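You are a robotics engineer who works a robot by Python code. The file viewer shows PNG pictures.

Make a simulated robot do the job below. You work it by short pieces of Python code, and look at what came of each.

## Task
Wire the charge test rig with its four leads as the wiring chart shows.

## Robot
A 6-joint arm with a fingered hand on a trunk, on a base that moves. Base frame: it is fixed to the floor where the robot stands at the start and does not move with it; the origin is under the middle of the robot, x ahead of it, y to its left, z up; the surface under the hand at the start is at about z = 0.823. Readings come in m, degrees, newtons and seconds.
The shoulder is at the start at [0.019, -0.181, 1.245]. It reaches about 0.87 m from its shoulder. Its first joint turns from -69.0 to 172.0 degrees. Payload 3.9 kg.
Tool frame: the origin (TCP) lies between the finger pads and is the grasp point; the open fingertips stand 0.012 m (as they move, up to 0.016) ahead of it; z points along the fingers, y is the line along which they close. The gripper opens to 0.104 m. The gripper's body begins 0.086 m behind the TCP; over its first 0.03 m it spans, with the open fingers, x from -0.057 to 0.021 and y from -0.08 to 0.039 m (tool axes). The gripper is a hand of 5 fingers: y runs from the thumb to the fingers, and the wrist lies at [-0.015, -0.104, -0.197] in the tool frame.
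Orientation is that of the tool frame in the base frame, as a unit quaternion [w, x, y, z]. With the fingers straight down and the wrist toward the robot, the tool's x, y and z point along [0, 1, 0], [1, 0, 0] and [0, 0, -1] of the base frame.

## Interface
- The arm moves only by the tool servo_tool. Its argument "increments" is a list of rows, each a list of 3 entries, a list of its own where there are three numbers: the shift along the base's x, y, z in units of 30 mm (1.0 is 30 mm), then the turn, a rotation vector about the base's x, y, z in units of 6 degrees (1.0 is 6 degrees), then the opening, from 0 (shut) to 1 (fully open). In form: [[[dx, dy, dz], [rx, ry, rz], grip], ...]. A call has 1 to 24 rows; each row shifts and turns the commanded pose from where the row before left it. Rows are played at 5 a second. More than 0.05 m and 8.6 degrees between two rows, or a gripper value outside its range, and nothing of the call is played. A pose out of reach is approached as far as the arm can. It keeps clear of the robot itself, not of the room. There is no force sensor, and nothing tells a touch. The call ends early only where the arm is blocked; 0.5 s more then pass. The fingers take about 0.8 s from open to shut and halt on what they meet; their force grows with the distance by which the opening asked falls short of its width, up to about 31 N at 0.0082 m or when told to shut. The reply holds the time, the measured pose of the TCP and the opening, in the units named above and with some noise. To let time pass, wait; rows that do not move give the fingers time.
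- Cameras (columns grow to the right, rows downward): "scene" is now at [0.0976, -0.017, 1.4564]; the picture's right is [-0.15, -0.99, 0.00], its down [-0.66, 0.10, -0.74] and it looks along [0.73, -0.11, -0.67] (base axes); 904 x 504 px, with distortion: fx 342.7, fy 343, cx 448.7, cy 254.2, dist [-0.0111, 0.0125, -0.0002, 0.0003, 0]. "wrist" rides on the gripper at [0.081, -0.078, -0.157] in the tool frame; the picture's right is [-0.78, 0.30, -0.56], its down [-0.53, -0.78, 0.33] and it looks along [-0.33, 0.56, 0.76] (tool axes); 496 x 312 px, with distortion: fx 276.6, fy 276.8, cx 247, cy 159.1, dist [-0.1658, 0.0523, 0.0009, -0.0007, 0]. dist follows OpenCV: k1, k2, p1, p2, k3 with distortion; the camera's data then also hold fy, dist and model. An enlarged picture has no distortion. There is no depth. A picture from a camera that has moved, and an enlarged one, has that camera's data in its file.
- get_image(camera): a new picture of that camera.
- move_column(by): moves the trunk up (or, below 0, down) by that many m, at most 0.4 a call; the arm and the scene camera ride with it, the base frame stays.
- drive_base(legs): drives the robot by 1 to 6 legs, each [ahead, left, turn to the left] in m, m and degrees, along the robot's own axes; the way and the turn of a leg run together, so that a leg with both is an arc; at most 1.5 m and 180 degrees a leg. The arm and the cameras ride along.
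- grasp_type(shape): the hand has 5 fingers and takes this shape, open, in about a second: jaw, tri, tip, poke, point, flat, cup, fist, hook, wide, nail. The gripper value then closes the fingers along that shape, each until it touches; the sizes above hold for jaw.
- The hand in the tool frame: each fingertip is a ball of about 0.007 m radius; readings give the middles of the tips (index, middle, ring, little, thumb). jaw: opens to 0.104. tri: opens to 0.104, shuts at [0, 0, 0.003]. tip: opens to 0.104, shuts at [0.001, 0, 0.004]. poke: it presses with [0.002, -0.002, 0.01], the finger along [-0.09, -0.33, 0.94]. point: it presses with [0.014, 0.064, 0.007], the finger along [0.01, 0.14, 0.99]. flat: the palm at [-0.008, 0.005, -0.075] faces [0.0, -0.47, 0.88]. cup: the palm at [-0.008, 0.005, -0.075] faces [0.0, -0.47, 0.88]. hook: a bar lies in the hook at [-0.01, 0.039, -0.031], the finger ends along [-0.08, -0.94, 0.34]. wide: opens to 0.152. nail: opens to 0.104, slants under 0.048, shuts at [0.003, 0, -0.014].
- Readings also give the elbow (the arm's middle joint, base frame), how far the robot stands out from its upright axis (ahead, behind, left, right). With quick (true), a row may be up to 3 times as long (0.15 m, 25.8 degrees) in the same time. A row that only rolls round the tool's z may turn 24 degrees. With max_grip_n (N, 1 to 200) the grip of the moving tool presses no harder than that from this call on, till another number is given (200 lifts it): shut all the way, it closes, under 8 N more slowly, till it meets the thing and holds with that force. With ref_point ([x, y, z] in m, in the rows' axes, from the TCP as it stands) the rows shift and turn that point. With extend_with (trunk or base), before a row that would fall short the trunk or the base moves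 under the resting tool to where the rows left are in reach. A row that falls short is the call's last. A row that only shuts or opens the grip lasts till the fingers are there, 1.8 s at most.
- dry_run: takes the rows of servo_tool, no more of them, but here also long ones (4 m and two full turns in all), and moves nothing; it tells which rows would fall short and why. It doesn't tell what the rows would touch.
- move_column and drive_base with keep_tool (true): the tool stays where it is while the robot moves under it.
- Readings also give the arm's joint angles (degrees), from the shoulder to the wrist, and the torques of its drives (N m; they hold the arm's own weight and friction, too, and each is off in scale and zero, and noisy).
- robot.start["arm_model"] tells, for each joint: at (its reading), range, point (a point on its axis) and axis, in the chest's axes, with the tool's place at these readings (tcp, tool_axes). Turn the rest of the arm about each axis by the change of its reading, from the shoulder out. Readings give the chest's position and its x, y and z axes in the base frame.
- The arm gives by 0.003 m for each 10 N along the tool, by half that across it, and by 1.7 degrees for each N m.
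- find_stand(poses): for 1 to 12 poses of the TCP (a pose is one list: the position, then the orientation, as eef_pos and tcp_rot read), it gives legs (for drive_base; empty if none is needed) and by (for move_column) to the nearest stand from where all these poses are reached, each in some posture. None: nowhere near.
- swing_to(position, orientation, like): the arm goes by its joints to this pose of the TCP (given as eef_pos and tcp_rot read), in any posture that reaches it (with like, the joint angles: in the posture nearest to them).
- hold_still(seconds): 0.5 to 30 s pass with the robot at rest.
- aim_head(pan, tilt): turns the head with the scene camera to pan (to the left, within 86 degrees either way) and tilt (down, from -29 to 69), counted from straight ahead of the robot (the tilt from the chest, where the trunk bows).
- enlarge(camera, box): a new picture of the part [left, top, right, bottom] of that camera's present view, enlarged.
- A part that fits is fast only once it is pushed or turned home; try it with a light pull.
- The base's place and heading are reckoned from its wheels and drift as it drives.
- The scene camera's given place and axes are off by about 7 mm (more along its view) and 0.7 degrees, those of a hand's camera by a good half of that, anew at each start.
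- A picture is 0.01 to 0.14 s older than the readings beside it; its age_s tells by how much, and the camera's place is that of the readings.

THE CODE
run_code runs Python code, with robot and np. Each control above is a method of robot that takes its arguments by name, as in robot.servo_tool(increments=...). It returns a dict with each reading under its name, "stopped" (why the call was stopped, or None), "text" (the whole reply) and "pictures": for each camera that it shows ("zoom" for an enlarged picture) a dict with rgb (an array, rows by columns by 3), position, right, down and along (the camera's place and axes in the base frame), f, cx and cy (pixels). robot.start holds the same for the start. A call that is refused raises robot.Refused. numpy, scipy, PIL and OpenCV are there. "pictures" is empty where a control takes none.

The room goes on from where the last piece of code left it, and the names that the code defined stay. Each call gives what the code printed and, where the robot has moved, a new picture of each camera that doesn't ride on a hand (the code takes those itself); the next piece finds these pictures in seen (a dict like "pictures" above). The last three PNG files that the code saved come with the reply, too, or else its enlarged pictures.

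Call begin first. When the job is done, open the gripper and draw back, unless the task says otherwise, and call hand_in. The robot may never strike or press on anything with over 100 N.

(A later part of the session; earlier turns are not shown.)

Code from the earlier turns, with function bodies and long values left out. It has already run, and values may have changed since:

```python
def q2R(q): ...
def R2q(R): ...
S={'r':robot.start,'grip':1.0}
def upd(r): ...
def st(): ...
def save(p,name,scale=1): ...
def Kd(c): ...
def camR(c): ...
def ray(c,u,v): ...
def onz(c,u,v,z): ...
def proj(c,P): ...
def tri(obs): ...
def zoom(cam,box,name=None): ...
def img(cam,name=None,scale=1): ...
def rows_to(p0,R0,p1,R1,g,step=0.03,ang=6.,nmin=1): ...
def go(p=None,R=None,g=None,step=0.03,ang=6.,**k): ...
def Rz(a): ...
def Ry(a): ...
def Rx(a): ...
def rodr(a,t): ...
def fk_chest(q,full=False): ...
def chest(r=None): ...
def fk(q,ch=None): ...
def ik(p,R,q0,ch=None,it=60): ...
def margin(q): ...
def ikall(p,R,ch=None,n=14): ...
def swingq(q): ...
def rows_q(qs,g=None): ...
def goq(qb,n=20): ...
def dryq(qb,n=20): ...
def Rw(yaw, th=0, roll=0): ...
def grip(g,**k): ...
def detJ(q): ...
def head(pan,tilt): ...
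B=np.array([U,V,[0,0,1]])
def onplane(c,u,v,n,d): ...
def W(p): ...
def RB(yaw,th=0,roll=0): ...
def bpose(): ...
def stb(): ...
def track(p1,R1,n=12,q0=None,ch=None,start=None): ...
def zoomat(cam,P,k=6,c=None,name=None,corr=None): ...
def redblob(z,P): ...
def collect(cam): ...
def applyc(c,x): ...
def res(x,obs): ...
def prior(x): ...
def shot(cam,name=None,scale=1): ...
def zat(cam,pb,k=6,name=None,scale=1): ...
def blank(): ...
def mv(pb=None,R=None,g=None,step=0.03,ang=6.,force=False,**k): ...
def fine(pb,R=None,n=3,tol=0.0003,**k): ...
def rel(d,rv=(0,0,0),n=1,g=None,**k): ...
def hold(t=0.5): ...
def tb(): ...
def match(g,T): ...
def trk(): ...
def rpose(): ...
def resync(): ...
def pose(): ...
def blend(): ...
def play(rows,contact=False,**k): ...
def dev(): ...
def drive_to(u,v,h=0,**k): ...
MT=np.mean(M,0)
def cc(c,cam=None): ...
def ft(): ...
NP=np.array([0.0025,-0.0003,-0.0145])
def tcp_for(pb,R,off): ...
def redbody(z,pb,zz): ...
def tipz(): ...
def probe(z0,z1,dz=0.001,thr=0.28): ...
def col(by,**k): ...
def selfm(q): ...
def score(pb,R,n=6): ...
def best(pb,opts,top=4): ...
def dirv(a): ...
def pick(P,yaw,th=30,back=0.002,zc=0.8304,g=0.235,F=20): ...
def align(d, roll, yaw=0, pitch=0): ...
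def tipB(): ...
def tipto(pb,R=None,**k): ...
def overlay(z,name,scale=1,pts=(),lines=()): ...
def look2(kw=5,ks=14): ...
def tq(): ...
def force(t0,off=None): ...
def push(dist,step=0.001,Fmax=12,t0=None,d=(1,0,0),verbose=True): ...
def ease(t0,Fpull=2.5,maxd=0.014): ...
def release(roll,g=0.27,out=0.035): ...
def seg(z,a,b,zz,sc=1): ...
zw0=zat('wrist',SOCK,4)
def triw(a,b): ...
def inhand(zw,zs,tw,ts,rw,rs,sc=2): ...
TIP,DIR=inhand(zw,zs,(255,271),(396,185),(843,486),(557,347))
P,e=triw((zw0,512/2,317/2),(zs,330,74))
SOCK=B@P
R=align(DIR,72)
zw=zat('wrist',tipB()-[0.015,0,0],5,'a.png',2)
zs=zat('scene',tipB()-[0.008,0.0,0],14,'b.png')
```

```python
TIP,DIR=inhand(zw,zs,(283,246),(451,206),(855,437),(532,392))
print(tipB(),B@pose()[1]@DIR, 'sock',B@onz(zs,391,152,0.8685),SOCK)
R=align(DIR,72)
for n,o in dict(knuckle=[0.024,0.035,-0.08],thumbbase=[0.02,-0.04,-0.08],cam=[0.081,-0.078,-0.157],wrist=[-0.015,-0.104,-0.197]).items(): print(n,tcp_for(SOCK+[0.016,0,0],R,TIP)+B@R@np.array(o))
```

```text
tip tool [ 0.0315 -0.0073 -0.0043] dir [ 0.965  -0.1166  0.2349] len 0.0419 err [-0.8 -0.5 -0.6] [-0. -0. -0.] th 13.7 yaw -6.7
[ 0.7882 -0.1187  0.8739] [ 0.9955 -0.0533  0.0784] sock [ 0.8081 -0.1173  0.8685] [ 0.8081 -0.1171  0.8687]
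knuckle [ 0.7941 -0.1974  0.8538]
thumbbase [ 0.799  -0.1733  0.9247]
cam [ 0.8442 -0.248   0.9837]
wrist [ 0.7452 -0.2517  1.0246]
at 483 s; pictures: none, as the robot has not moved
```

```python
print(score(tcp_for(SOCK+[0.02,0,0],R,TIP),R))
tipto(SOCK+[-0.012,0,0.0],R,step=0.005,ang=2);tipto(SOCK+[-0.005,0,0.0],R,step=0.003);hold();stb();print(ft(),dev())
zw,zs=look2()
```

```text
(9.577431011437668, array([  63.2483,   18.1425,    0.    ,   48.7399,   45.3553, -103.9198,  102.9662]))
t 485.5 tcpB [ 0.7729 -0.1072  0.8615] w 0.0 J [  55.3   20.    64.    49.8 -108.3  109.5] baseB [0.1378 0.1496] 0.0 chestz 1.1493
(0.0, [0.0039, 0.0038, -0.012], [0.0015, -0.013, -0.0147]) [ 0.3 -0.1 -0.1]
at 486 s; pictures: scene, a.png, b.png
```

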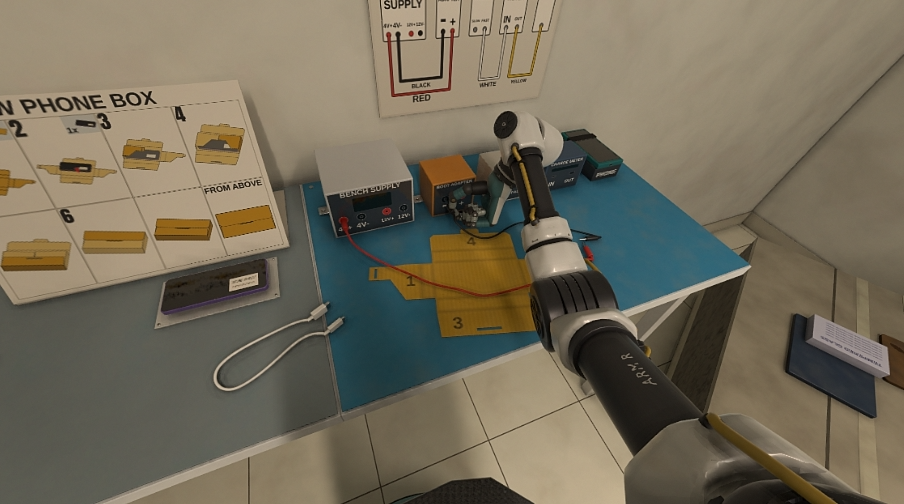

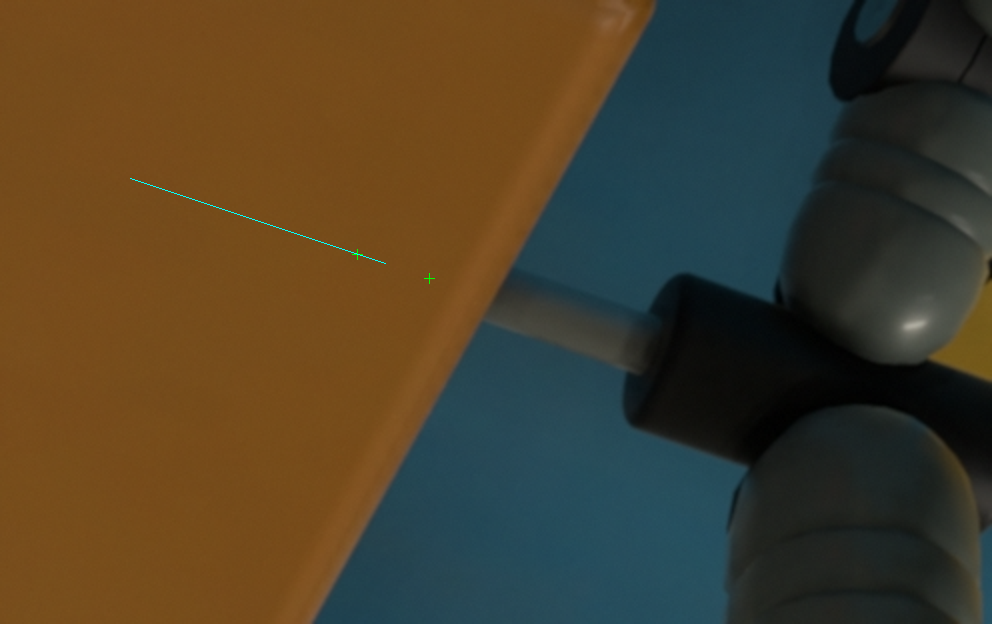

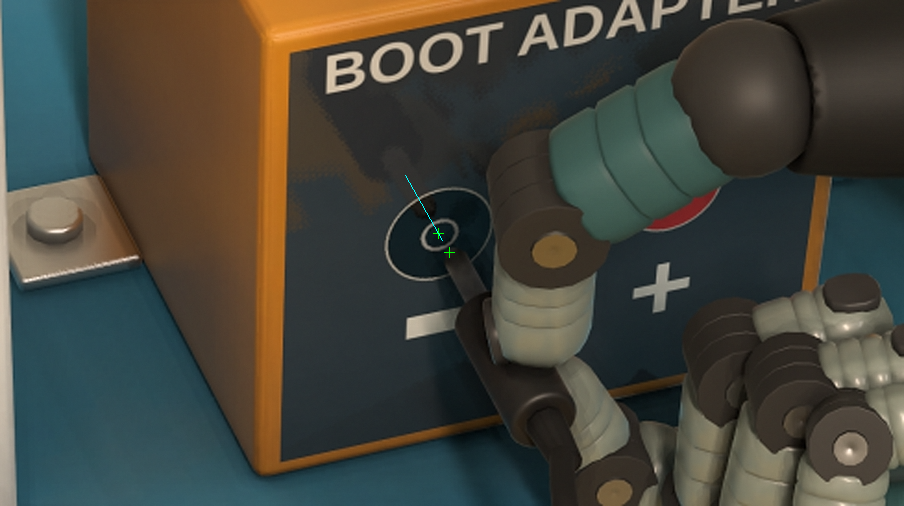

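```python
rel([0.002,0,0]);hold()
t0=push(0.010,0.001,7)
zw,zs=look2()
```

```text
[-1.9 -0.  -0.2] [ 0.1 -0.7  0.3] [ 0.  -0.5  0.6]
[-0.9 -0.  -0.2] [ 0.1 -0.2  0.4] [ 0.4  0.1 -0.4]
[ 0.1 -0.  -0.2] [ 0.1 -0.4 -0.6] [ 0.8  0.3 -0.8]
[ 1.1 -0.  -0.2] [-0.5 -0.4 -0.7] [-0.5 -0.1  0.3]
[ 2.1 -0.  -0.2] [-0.8 -0.4 -0.9] [ 0.9  0.1 -0.3]
[ 3.1 -0.  -0.2] [-1.1 -0.8 -1. ] [ 1.1 -0.1 -0.5]
[ 4.1 -0.  -0.2] [-0.1  0.5  0.1] [ 1.5  0.2 -0.8]
[ 5.1 -0.  -0.2] [-0.9  0.3  0.1] [ 1.3 -0.6 -0.4]
[ 6.1 -0.  -0.2] [-0.2 -0.1 -0.3] [ 0.6 -0.1 -2.5]
[ 7.1 -0.  -0.2] [-1.3  0.2 -0.2] [ 2.8 -0.2 -2.5]
at 492 s; pictures: scene, a.png, b.png
```

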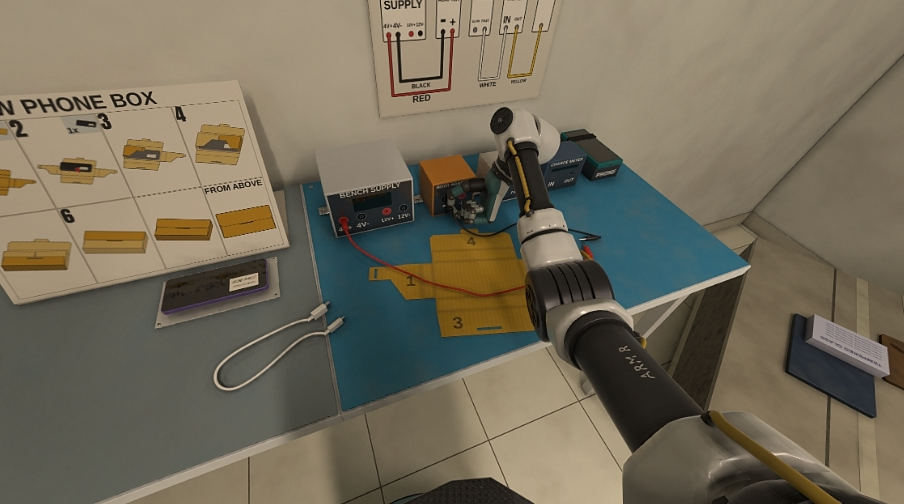

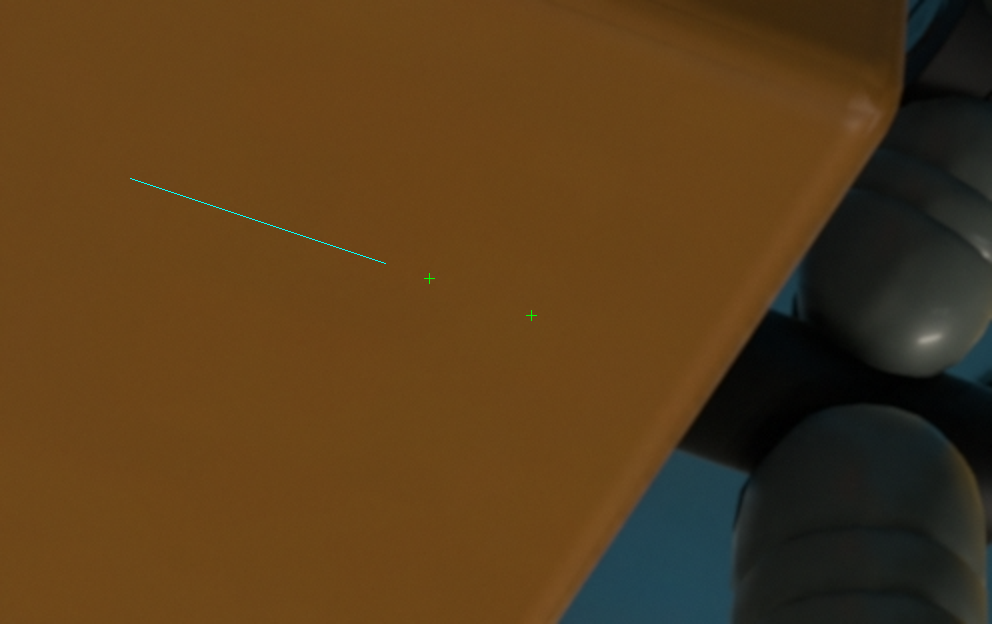

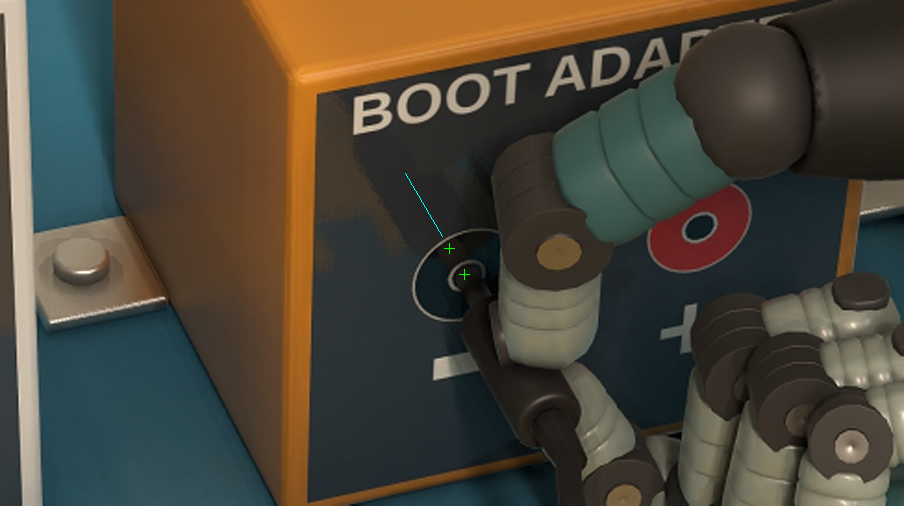

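```python
grip(0,max_grip_n=31)
push(0.017,0.001,18,t0)
zs=zat('scene',SOCK-[0.012,0.01,0],12,'b.png');print(ft())
```

```text
[ 8.1 -0.  -0.2] [-1.9 -0.8  0. ] [ 4.8 -0.8 -3.5]
[ 9.1 -0.  -0.2] [-0.2 -1.1 -1.3] [ 6.2 -0.8 -3.8]
[10.1 -0.  -0.2] [-0.2 -0.8  0.7] [ 2.9 -0.7 -2.3]
[11.1 -0.  -0.2] [-1.3 -0.7  0.8] [ 3.  -0.7 -2.4]
[12.1 -0.  -0.2] [ 0.1 -1.4  1.3] [ 3.7 -0.7 -1.9]
[13.1 -0.  -0.2] [-1.1 -0.4  0.1] [ 5.9 -0.1 -2.1]
[14.1 -0.  -0.2] [-0.9 -1.6  0.9] [ 6.5 -0.6 -2. ]
[15.1 -0.  -0.2] [-1.7 -0.8 -0.2] [ 7.5 -0.2 -1.2]
[16.1 -0.  -0.2] [-2.5 -1.4  0.9] [ 8.2 -0.7 -1.5]
[17.1 -0.  -0.2] [-2.5 -1.9 -0.2] [ 9.6 -0.6 -2.5]
[18.1 -0.  -0.2] [-3.4 -1.8 -0.2] [10.7 -0.9 -2.2]
[19.1 -0.  -0.2] [-3.6 -1.9  0.1] [11.7 -1.1 -2.3]
[20.1 -0.  -0.2] [-3.4 -1.4 -0.2] [14.2 -2.  -2.5]
[21.1 -0.  -0.2] [-4.4 -1.5 -0.2] [16.7 -2.6 -2.7]
[22.1 -0.  -0.2] [-5.3 -1.4 -0.2] [17.8 -1.5 -3.5]
[23.1 -0.  -0.2] [-6.1 -2.  -0.2] [17.5 -1.9 -2.3]
[24.1 -0.  -0.2] [-6.9 -2.  -0.2] [19.8 -2.3 -3. ]
(0.0, [0.0041, 0.0042, -0.0127], [-0.0019, -0.0122, -0.0149])
at 502 s; pictures: scene, b.png
```

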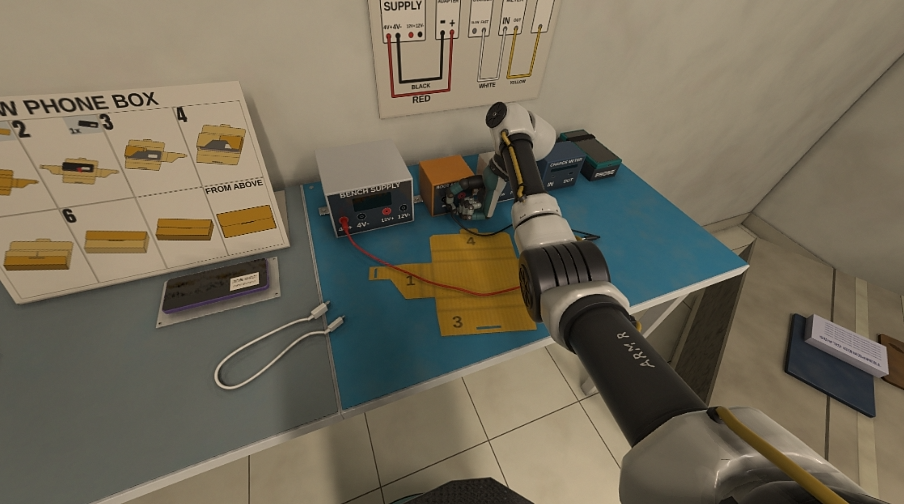

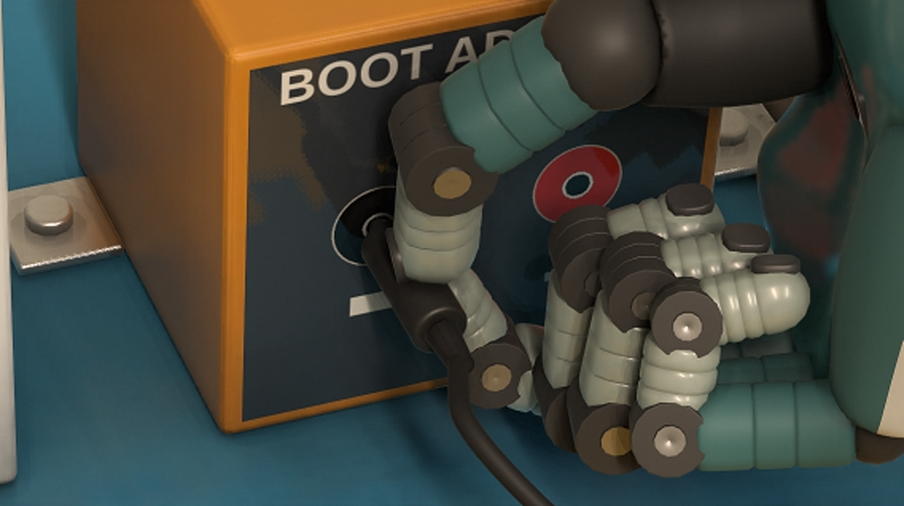

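```python
zs=zat('scene',SOCK-[0.005,0.0,0],30,'a.png');zs=zat('scene',SOCK-[0.0,0.06,-0.03],6,'b.png');shot('wrist','c.png',2);print(S['r']['fingertips'],S['r']['joint torques'],t0,S['r']['joint angles'])
```

```text
[[0.0041, 0.0042, -0.0127], [-0.0066, -0.0021, -0.0579], [-0.0257, -0.0033, -0.0662], [-0.0368, -0.0049, -0.0707], [-0.0019, -0.0122, -0.0149]] [21.98, 3.76, -0.12, 7.2, -0.8, 4.34, 0.62] [17.69  4.66  6.33 -0.14  0.31  0.04] [63.5, 18.0, 0.0, 48.6, 44.7, -104.2, 103.1]
at 502 s; pictures: a.png, b.png, c.png
```

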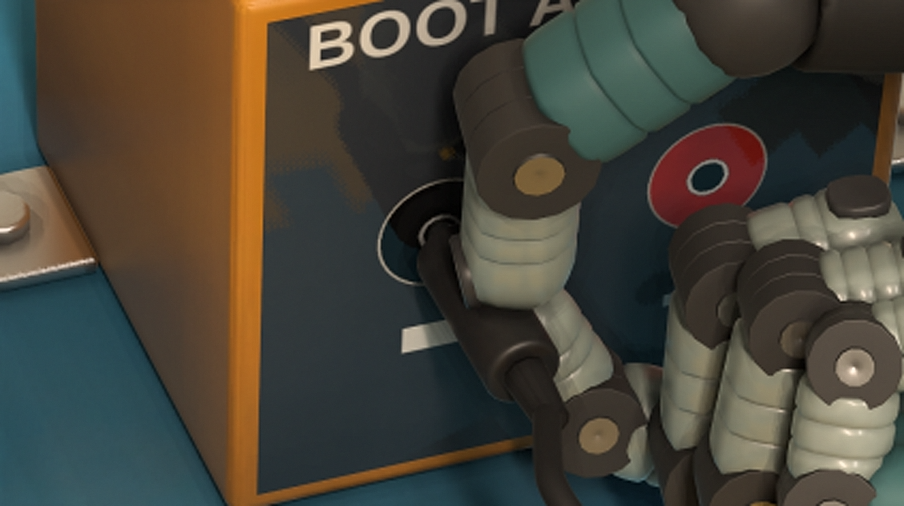

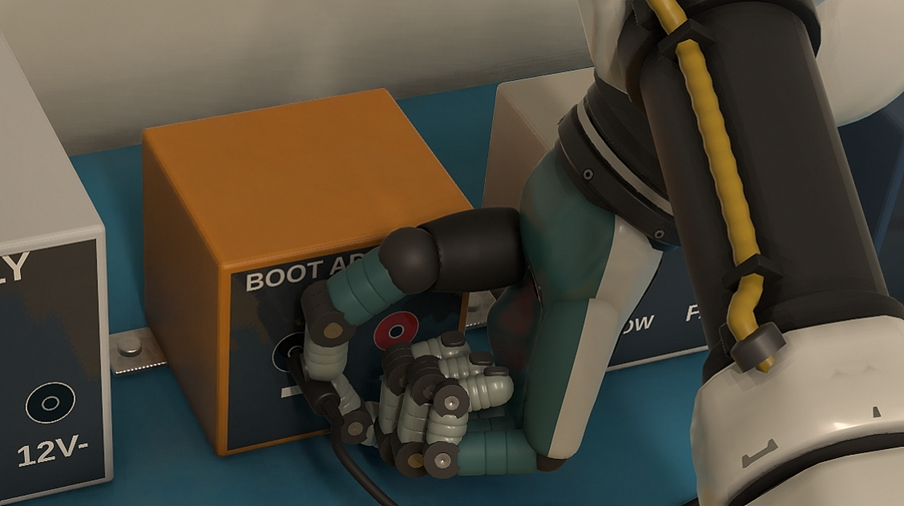

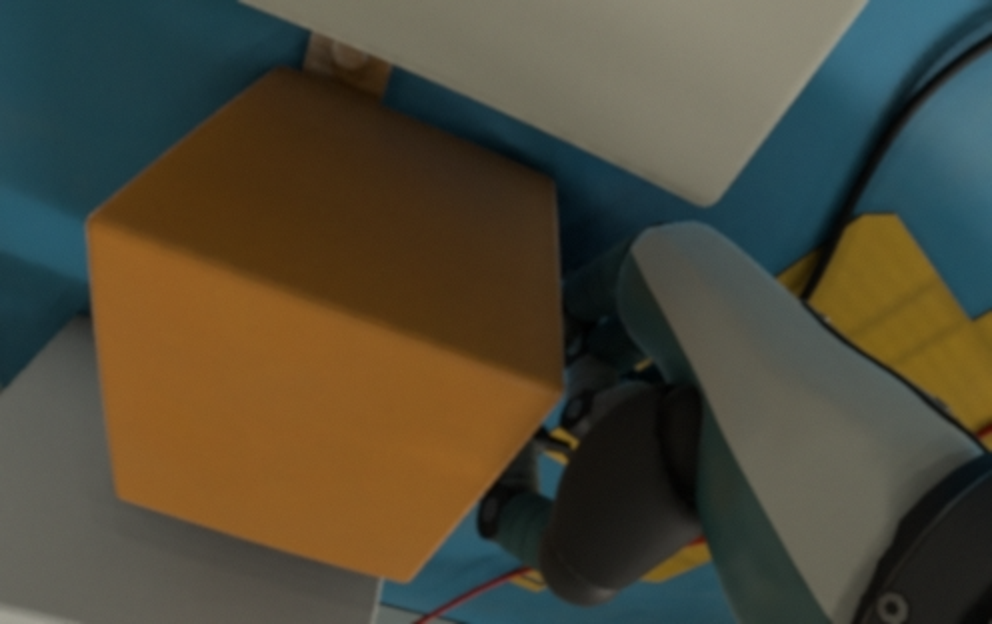

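```python
rel([-0.007,0.001,0.0005],n=4,contact=True);print(force(t0),dev(),ft())
grip(0.2,max_grip_n=200);hold();print(ft(),dev())
zs=zat('scene',SOCK-[0.005,0.0,0],20,'a.png')
```

```text
[-0.9482  2.851  -0.4859] [ 0.3 -2.6 -0.4] (0.0, [0.0041, 0.0042, -0.0127], [-0.0019, -0.0122, -0.0149])
(0.021, [0.0027, 0.0174, -0.0138], [0.0021, -0.0194, -0.0152]) [ 0.3 -0.1  1.5]
at 505 s; pictures: scene, a.png
```

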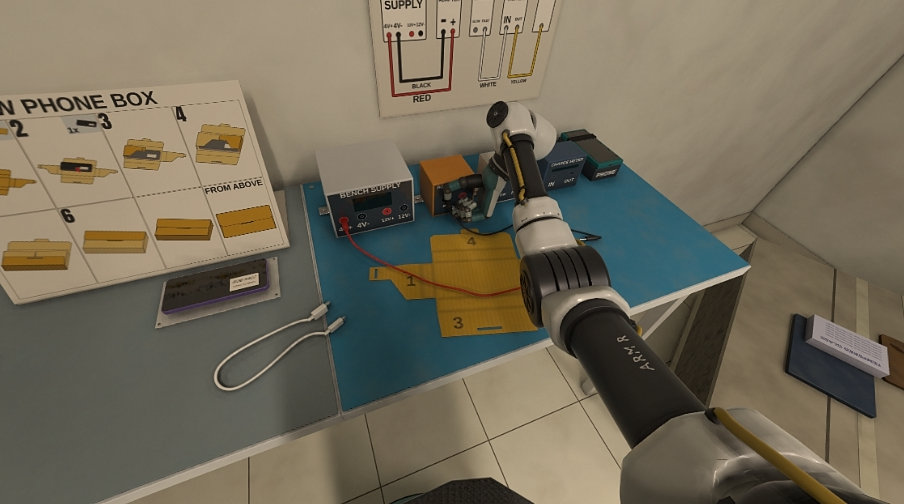

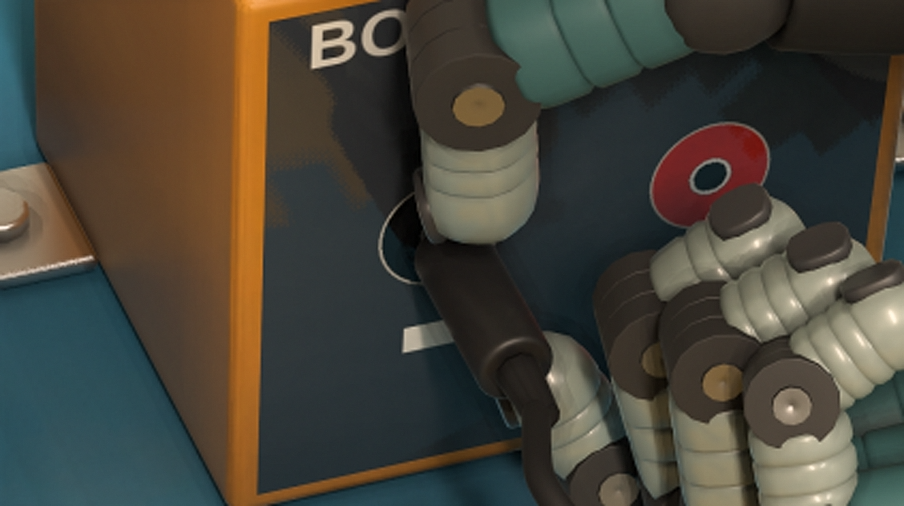

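```python
R=RB(0,30,65)
NG=np.array([0.003,-0.002,-0.0138])
mv(tcp_for(SOCK-[0.021,0,0],R,NG),R,step=0.003,ang=2);hold()
a=zat('wrist',SOCK-[0.015,0,0],4)
grip(0,max_grip_n=5);hold();grip(0,max_grip_n=22);print(ft(),dev())
DIR=np.array([np.cos(np.radians(30)),0,0.5]);TIP=NG+DIR*0.033
b=zat('wrist',SOCK-[0.015,0,0],4)
rel([0.0005,0,0],contact=True)
t0=push(0.012,0.001,19)
c=zat('wrist',SOCK-[0.015,0,0],4)
save(np.hstack([a['rgb'],b['rgb'],c['rgb']]),'a.png');zs=zat('scene',SOCK-[0.005,0.0,0],20,'b.png');print(ft())
```

```text
(0.0021, [0.0049, 0.007, -0.012], [0.0021, -0.0127, -0.0151]) [-0.5 -1.1 -1.4]
[13.6 -0.3 -0.2] [-1.2 -0.3  0.5] [-0.3  0.5 -0.8]
[14.6 -0.3 -0.2] [-2.1 -0.3  0.4] [ 3.8  0.5 -1.2]
[15.6 -0.3 -0.2] [-3.5 -0.5 -0.2] [ 7. -0. -1.]
[16.6 -0.3 -0.2] [-4.2 -0.7 -0.4] [ 9.9 -1.1 -1.4]
[17.6 -0.3 -0.2] [-3.1 -1.1 -1. ] [ 8.3 -1.6 -1.2]
[18.6 -0.3 -0.2] [-3.8 -1.  -1. ] [ 9.8 -1.7 -0.9]
[19.6 -0.3 -0.2] [-4.6 -1.  -1. ] [12.3 -0.7 -0.8]
[20.6 -0.3 -0.2] [-5.5 -1.  -1. ] [12.  -1.4  0.6]
[21.6 -0.3 -0.2] [-5.9 -0.6 -0.6] [14.9 -1.4 -0.1]
[22.6 -0.3 -0.2] [-5.8 -0.5 -0.3] [15.6 -1.6  0.1]
[23.6 -0.3 -0.2] [-6.2 -0.6 -0.3] [16.3 -1.4 -0.5]
[24.6 -0.3 -0.2] [-5.9 -0.9 -1.1] [15.5 -1.3  0.3]
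(0.0011, [0.004, 0.0055, -0.0122], [-0.0009, -0.0125, -0.0149])
at 517 s; pictures: scene, a.png, b.png
```

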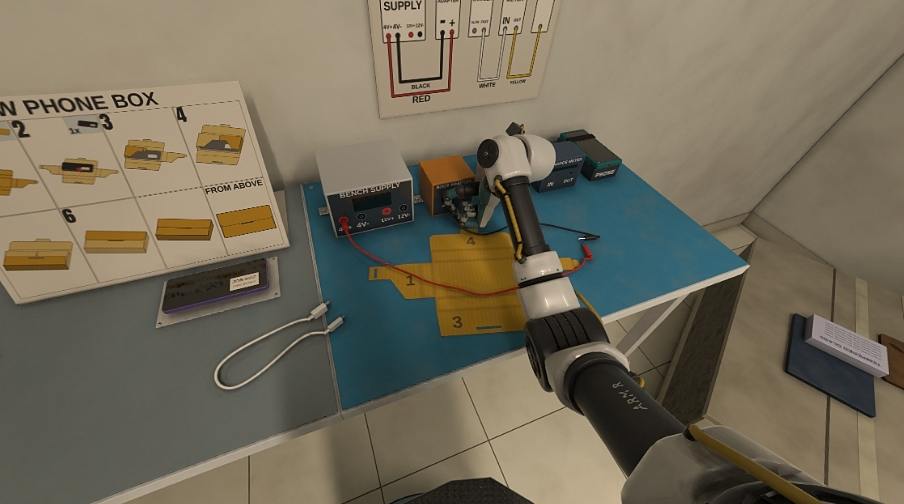

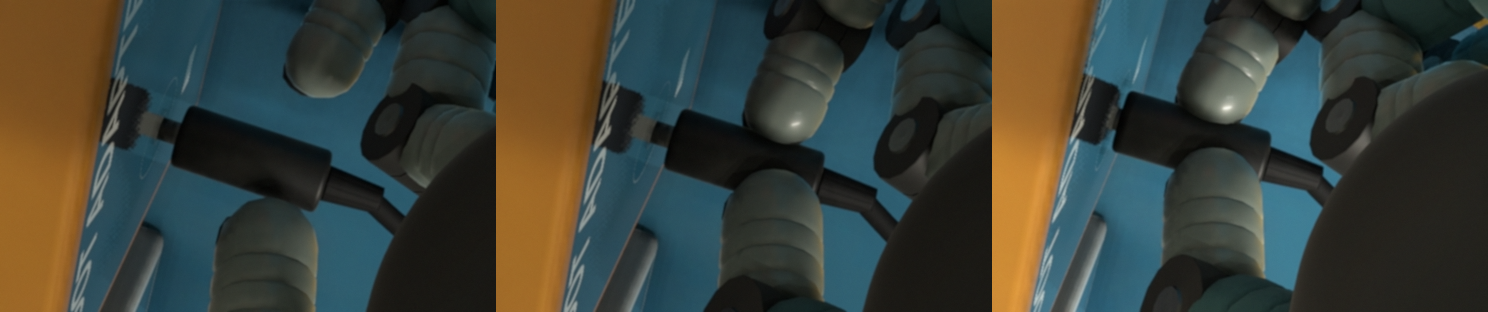

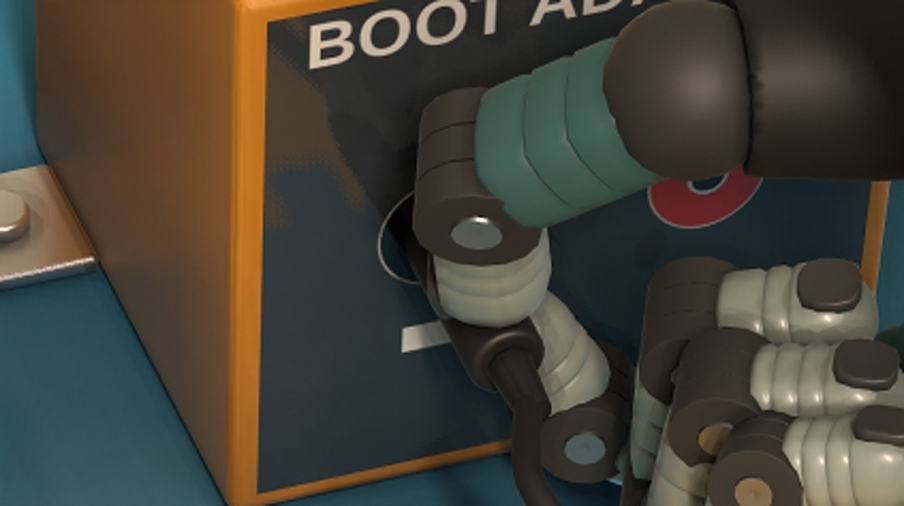

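```python
push(0.004,0.001,23,t0)
zw=zat('wrist',SOCK-[0.005,0,0],6,'a.png',2);print(ft())
```

```text
[25.6 -0.3 -0.2] [-6.6 -1.  -1.2] [18.2 -1.6 -0.9]
[26.6 -0.3 -0.2] [-7.4 -1.1 -1.2] [17.8 -1.7 -0.5]
[27.6 -0.3 -0.2] [-8.  -2.3 -0.6] [19.3 -2.3 -0.3]
[28.6 -0.3 -0.2] [-8.9 -1.7 -0.9] [22.3 -1.8 -0.3]
(0.001, [0.0043, 0.0075, -0.0123], [-0.0015, -0.0118, -0.0148])
at 519 s; pictures: scene, a.png
```

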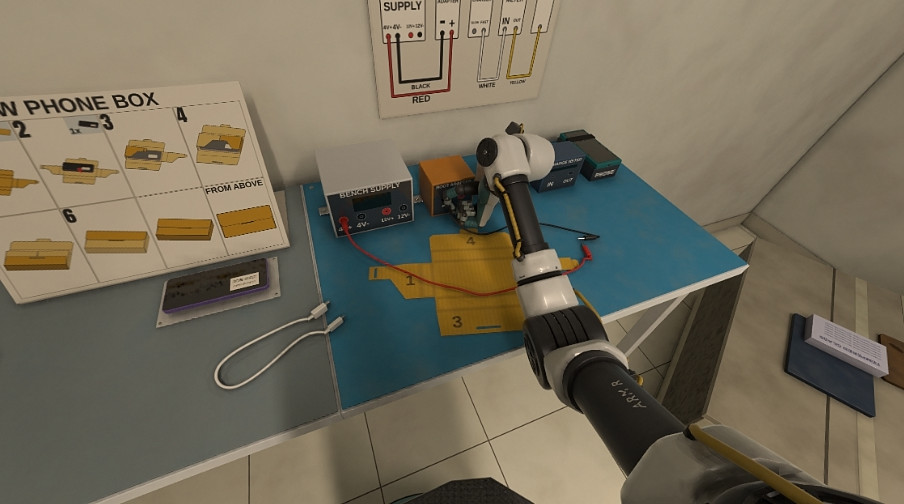

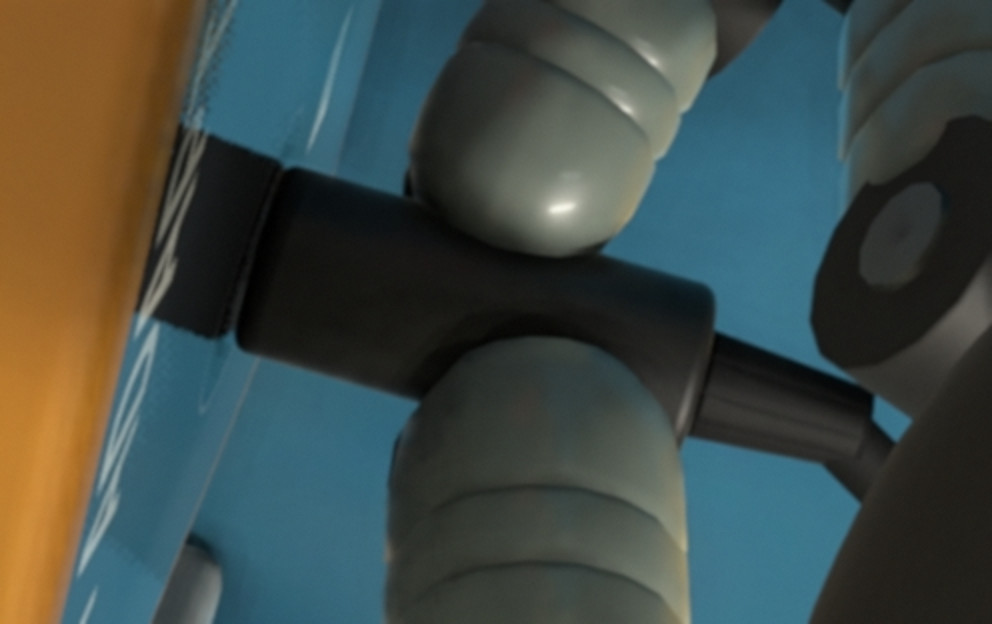

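```python
rel([-0.006,0,0],n=3,contact=True);a=zat('wrist',SOCK-[0.005,0,0],6)
ease(t0,7,0.007)
b=zat('wrist',SOCK-[0.005,0,0],6);save(np.hstack([a['rgb'],b['rgb']]),'a.png',1.5);print(ft())
```

```text
[21.6 -0.3 -0.2] [-2.3 -1.7 -0.9] [ 3.9 -0.7  0.5]
[20.6 -0.3 -0.2] [-2.5 -1.2 -0.4] [1.4 0.  0.8]
[19.6 -0.3 -0.2] [-1.5 -1.1 -0.3] [ 0.6 -0.2  1.7]
[18.6 -0.3 -0.2] [-2.6 -1.7  0.3] [ 1.4 -1.5  2.8]
[17.6 -0.3 -0.2] [-1.8 -0.3 -0.5] [ 1.7 -1.2  3.1]
[16.6 -0.3 -0.2] [-0.6 -0.4 -0.3] [-4.4 -0.3  1.1]
[15.6 -0.3 -0.2] [ 0.1 -0.1 -0.4] [-7.1 -0.2  1.6]
(0.0, [0.0036, 0.0065, -0.0117], [0.002, -0.0138, -0.015])
at 523 s; pictures: scene, a.png
```

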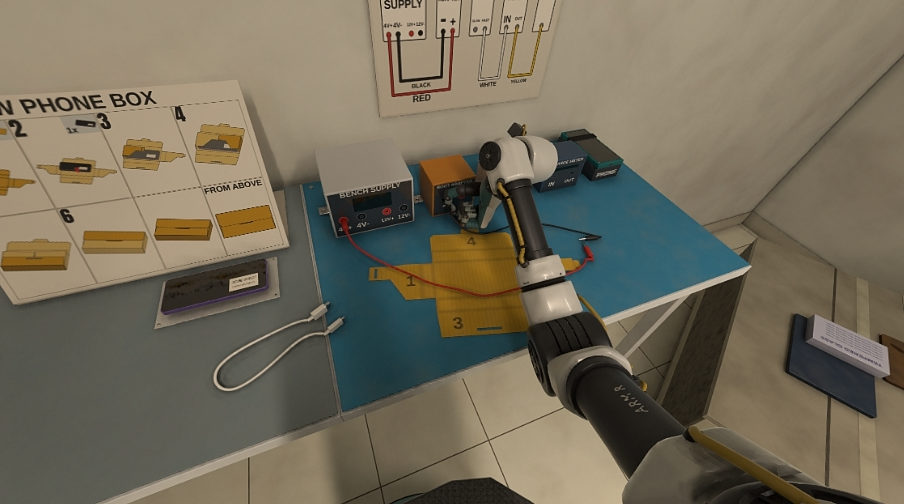

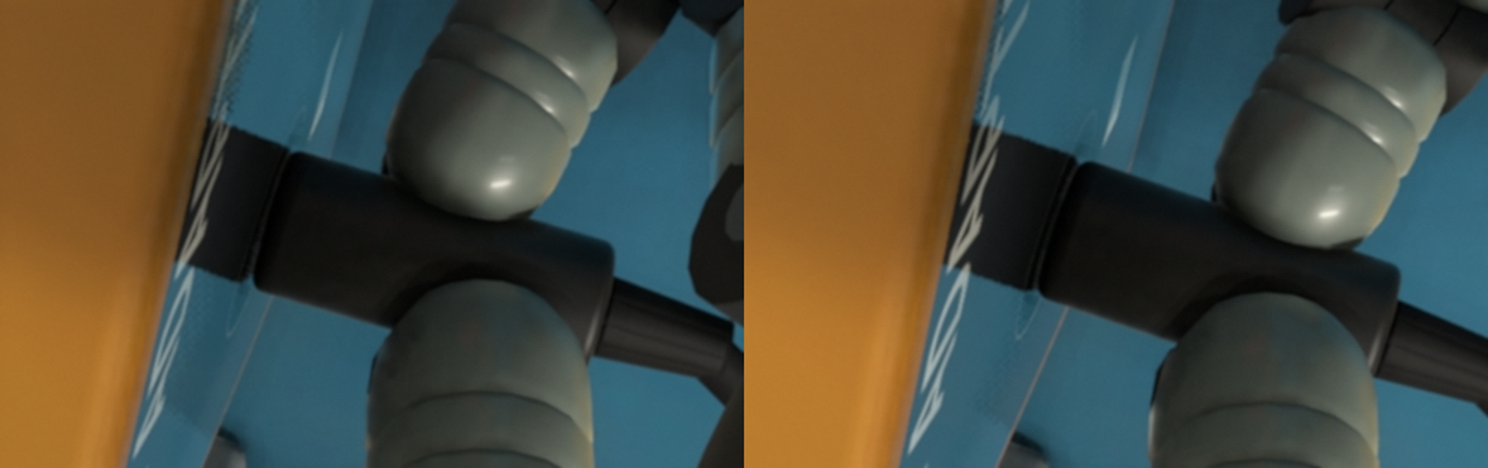

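```python
rel([0.003,0,0],contact=True)
release(65)
mv([0.72,-0.25,0.99],RB(20,50,45));stb()
drive_to(0.10,-0.12,0)
head(0,45)
zs=zat('scene',[0.70,-0.26,0.83],3.5,'b.png')
```

```text
t 529.9 tcpB [ 0.72   -0.2501  0.9899] w 0.0294 J [ 34.6  51.4 104.5  58.9 -88.6 118. ] baseB [0.1378 0.1496] 0.0 chestz 1.1489
t 532.4 tcpB [ 0.72   -0.2501  0.9899] w 0.0294 J [ 34.8  51.2 104.5  58.7 -88.7 118. ] baseB [ 0.1027 -0.1158] 0.2 chestz 1.1482
at 534 s; pictures: scene, b.png
```

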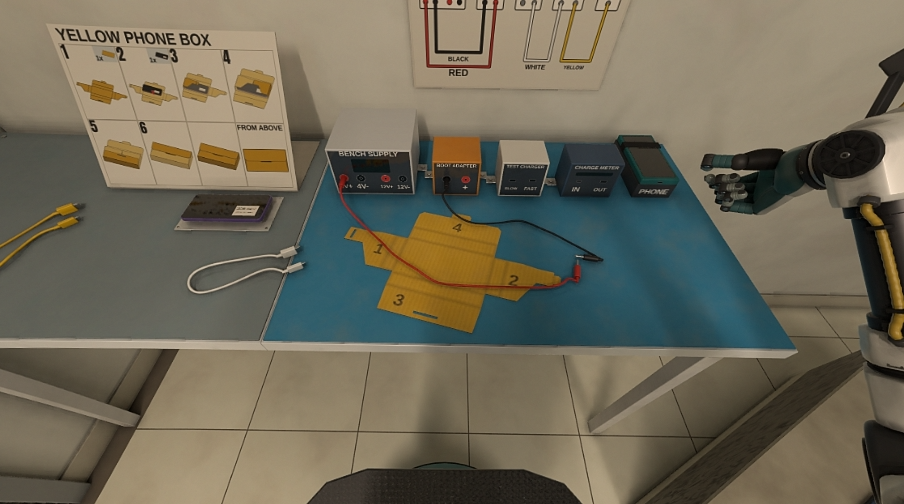

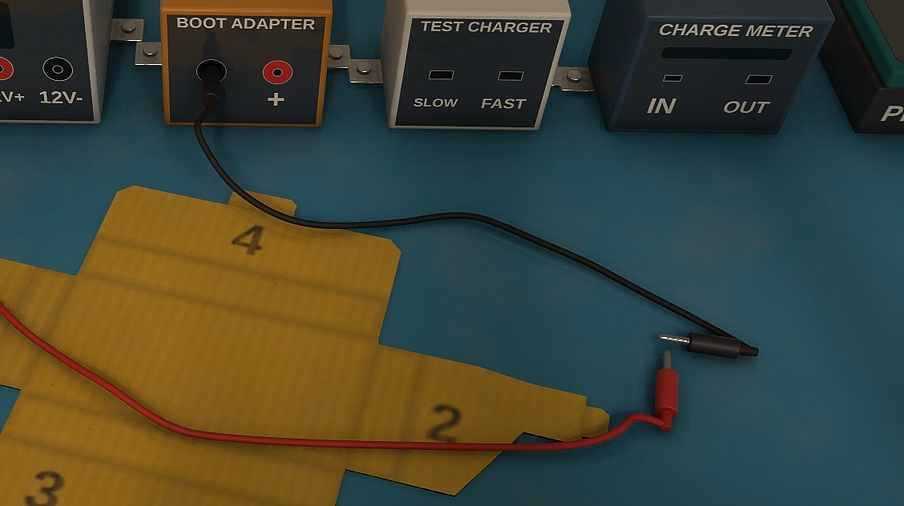

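```python
tip=B@onz(zs,660,337,0.829);fr=B@onz(zs,690,342,0.829);re=B@onz(zs,738,349,0.829);tl=B@onz(zs,757,352,0.829)
print(tip,fr,re,tl,'cord',B@onz(zs,690,316,0.825),B@onz(zs,660,301,0.825),'r2 tip',B@onz(zs,667,352,0.829))
R=RB(70,15,0);mv([0.66,-0.42,0.93],R)
r=upd(robot.grasp_type(shape='poke'));grip(0);print(S['r']['fingertips'])
PK=np.array([0.002,-0.002,0.010])
R=RB(80,0,-15)
mv(tcp_for([fr[0]+0.016,fr[1]-0.025,0.87],R,PK),R);stb()
zw=zat('wrist',fr,2.5,'a.png',2)
```

```text
[ 0.6404 -0.3664  0.829 ] [ 0.6372 -0.382   0.829 ] [ 0.6329 -0.4068  0.829 ] [ 0.631  -0.4165  0.829 ] cord [ 0.6587 -0.3882  0.825 ] [ 0.6693 -0.3739  0.825 ] r2 tip [ 0.6302 -0.368   0.829 ]
[[0.0022, 0.0027, 0.0049], [-0.0098, -0.0038, -0.0468], [-0.0248, -0.0076, -0.0551], [-0.037, -0.0091, -0.0602], [0.0077, -0.0023, -0.0398]]
t 540.3 tcpB [ 0.6519 -0.4087  0.8802] w 0.0001 J [ 23.2   9.7 118.5  -0.1 -84.   11.6] baseB [ 0.1028 -0.1157] 0.2 chestz 1.1492
at 540 s; pictures: scene, a.png
```

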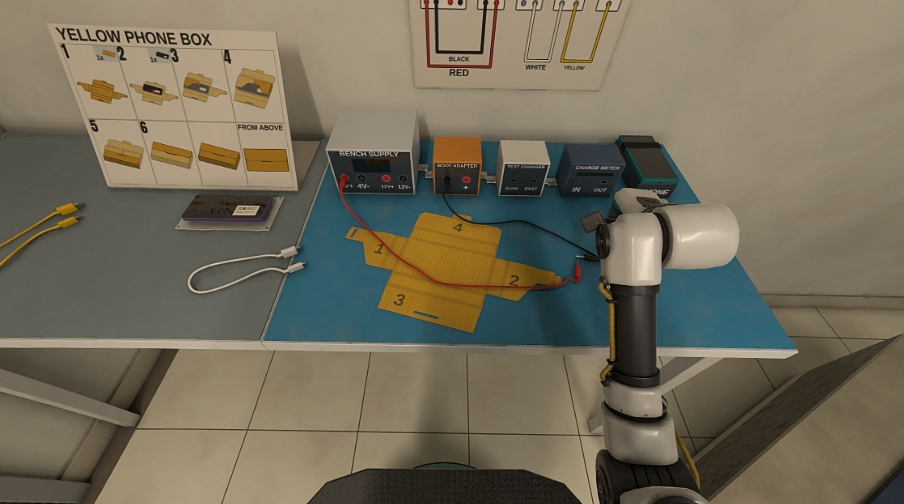

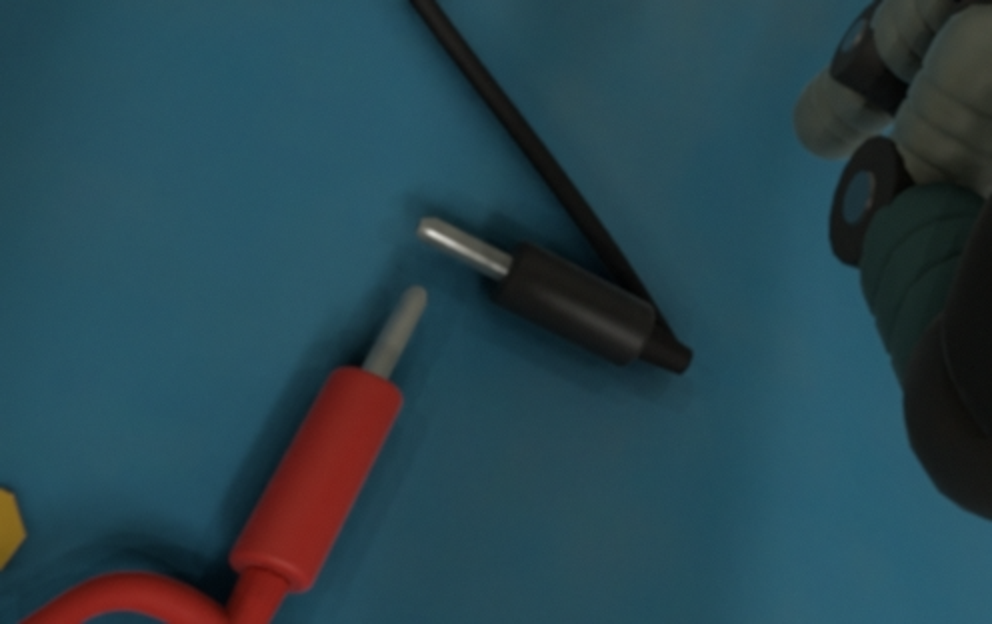

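```python
A=B@onz(zw,490/2,205/2,0.829);print(A,B@onz(zw,512/2,270/2,0.829),B@onz(zw,688/2,362/2,0.829))
FT=np.array([0.0022,0.0022,0.0045])
mv(tcp_for([A[0],A[1],0.845],R,FT),R,step=0.015);mv(tcp_for([A[0],A[1],0.8325],R,FT),R,step=0.005)
rel([-0.014,-0.002,0],n=5,contact=True);rel([-0.016,-0.012,0],n=6,contact=True);print(dev())
rel([0.004,0.003,0.0],contact=True);rel([0,0,0.05],n=3)
upd(robot.grasp_type(shape='nail'));grip(0.235)
R=RB(110,30,0);mv(tcp_for([0.635,-0.44,0.885],R,NP),R)
zw=zat('wrist',[0.62,-0.395,0.829],2.5,'a.png',2)
```

```text
[ 0.6486 -0.3732  0.829 ] [ 0.639  -0.3792  0.829 ] [ 0.6319 -0.4139  0.829 ]
[-0.5  0.1 -1.2]
at 553 s; pictures: scene, a.png
```

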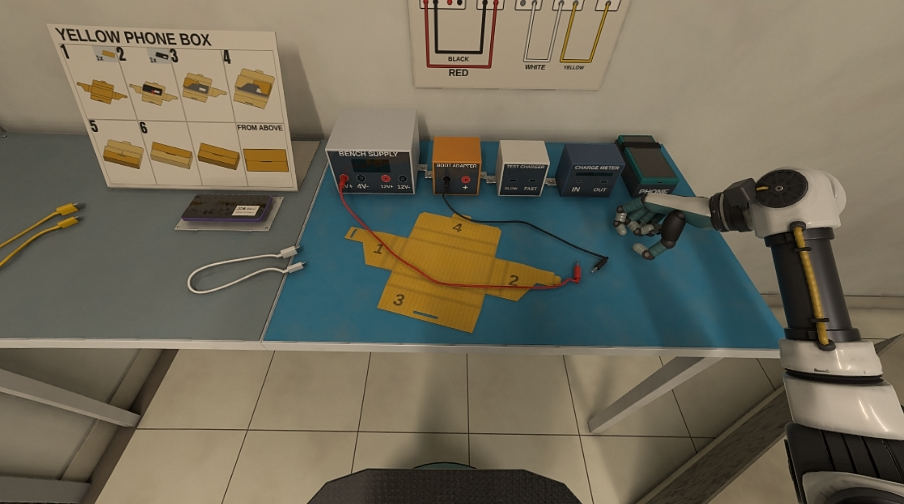

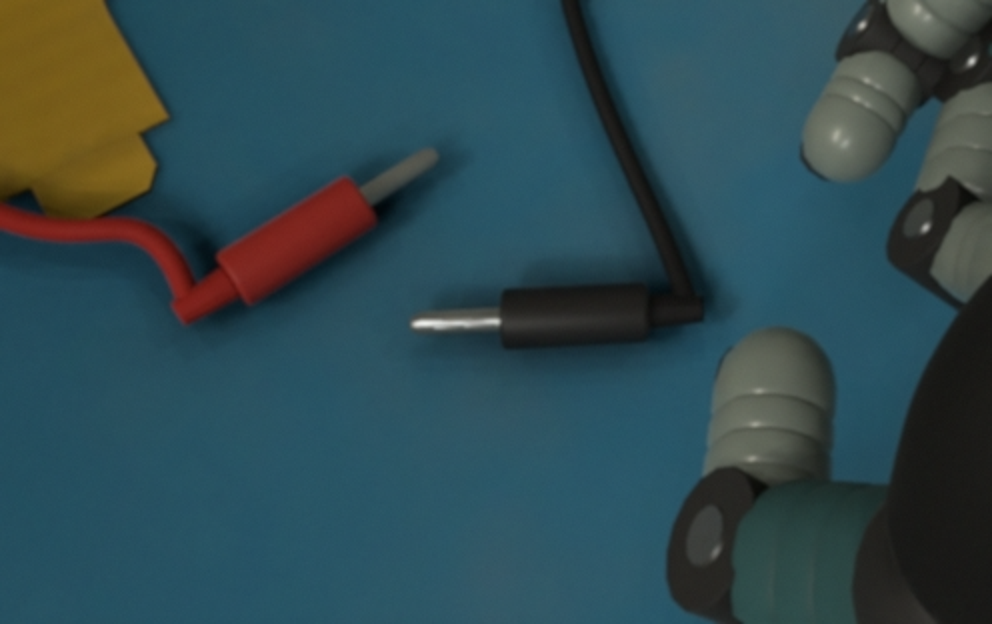

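```python
b2=B@onz(zw,576/2,315/2,0.829);A,C,yaw=seg(zw,(411,323),(650,311),0.829,2);print(b2,yaw)
drive_to(0.12,-0.24,0,keep_tool=True)
R=RB(yaw,30,0);print(score(tcp_for([b2[0],b2[1],0.83],R,NP),R))
mv(tcp_for(b2-0.035*dirv(yaw)+[0,0,0.045],R,NP),R)
zw=zat('wrist',b2,3,'a.png',2)
```

```text
[ 0.6236 -0.4056  0.829 ] 132.32911455501164
t 555.6 tcpB [ 0.6336 -0.4351  0.871 ] w 0.0252 J [ 28.2  23.8 112.1  58.5 -93.4  13.8] baseB [ 0.1221 -0.2409] 0.2 chestz 1.1487
(13.014709259925908, array([  31.9733,   16.1482,    0.    ,   98.3057,   62.3791, -101.9853,  -10.6672]))
at 557 s; pictures: scene, a.png
```

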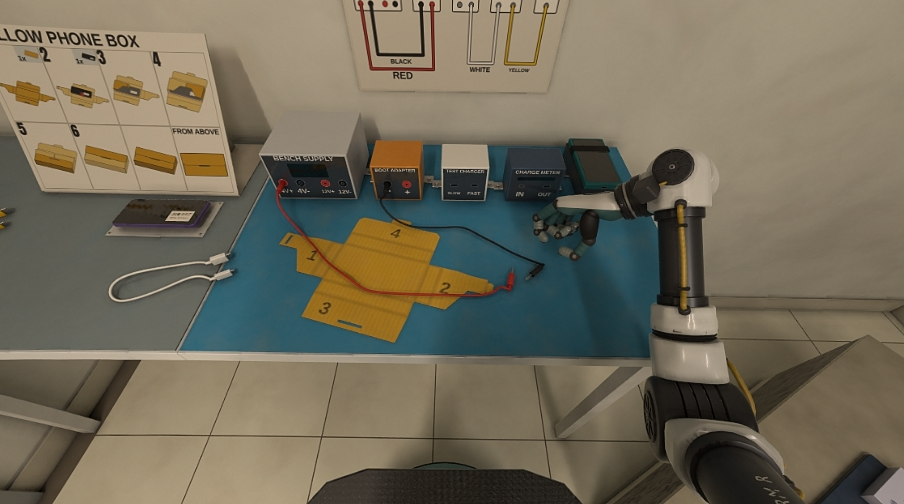

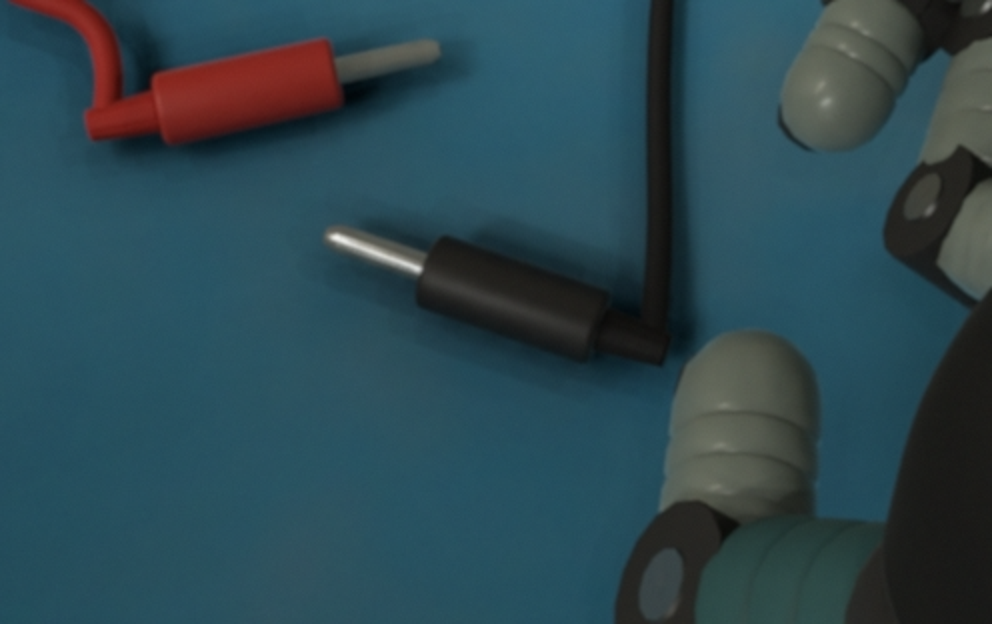

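```python
b2=B@onz(zw,514/2,298/2,0.829);A,C,yaw=seg(zw,(326,234),(598,328),0.829,2);print(b2,yaw)
pick(b2,yaw,th=33,back=0.002,zc=0.8312,g=0.225)
```

```text
[ 0.6239 -0.4064  0.829 ] 131.90200695840304
   [0.8352, 0.1, -0.4, -0.05, 0.04]
   [0.8342, 1.2, 0.1, 0.04, 0.05]
   [0.8332, 0.1, -0.2, -0.04, 0.14]
   [0.8322, -0.7, -0.5, 0.05, 0.07]
   [0.8312, 0.0, -0.6, -0.35, -0.26]
(0.007, [0.0038, 0.0057, -0.0142], [0.0026, -0.0162, -0.0164])
(0.0029, [0.0032, 0.0074, -0.0131], [0.0029, -0.013, -0.015])
at 567 s; pictures: scene, a.png
```

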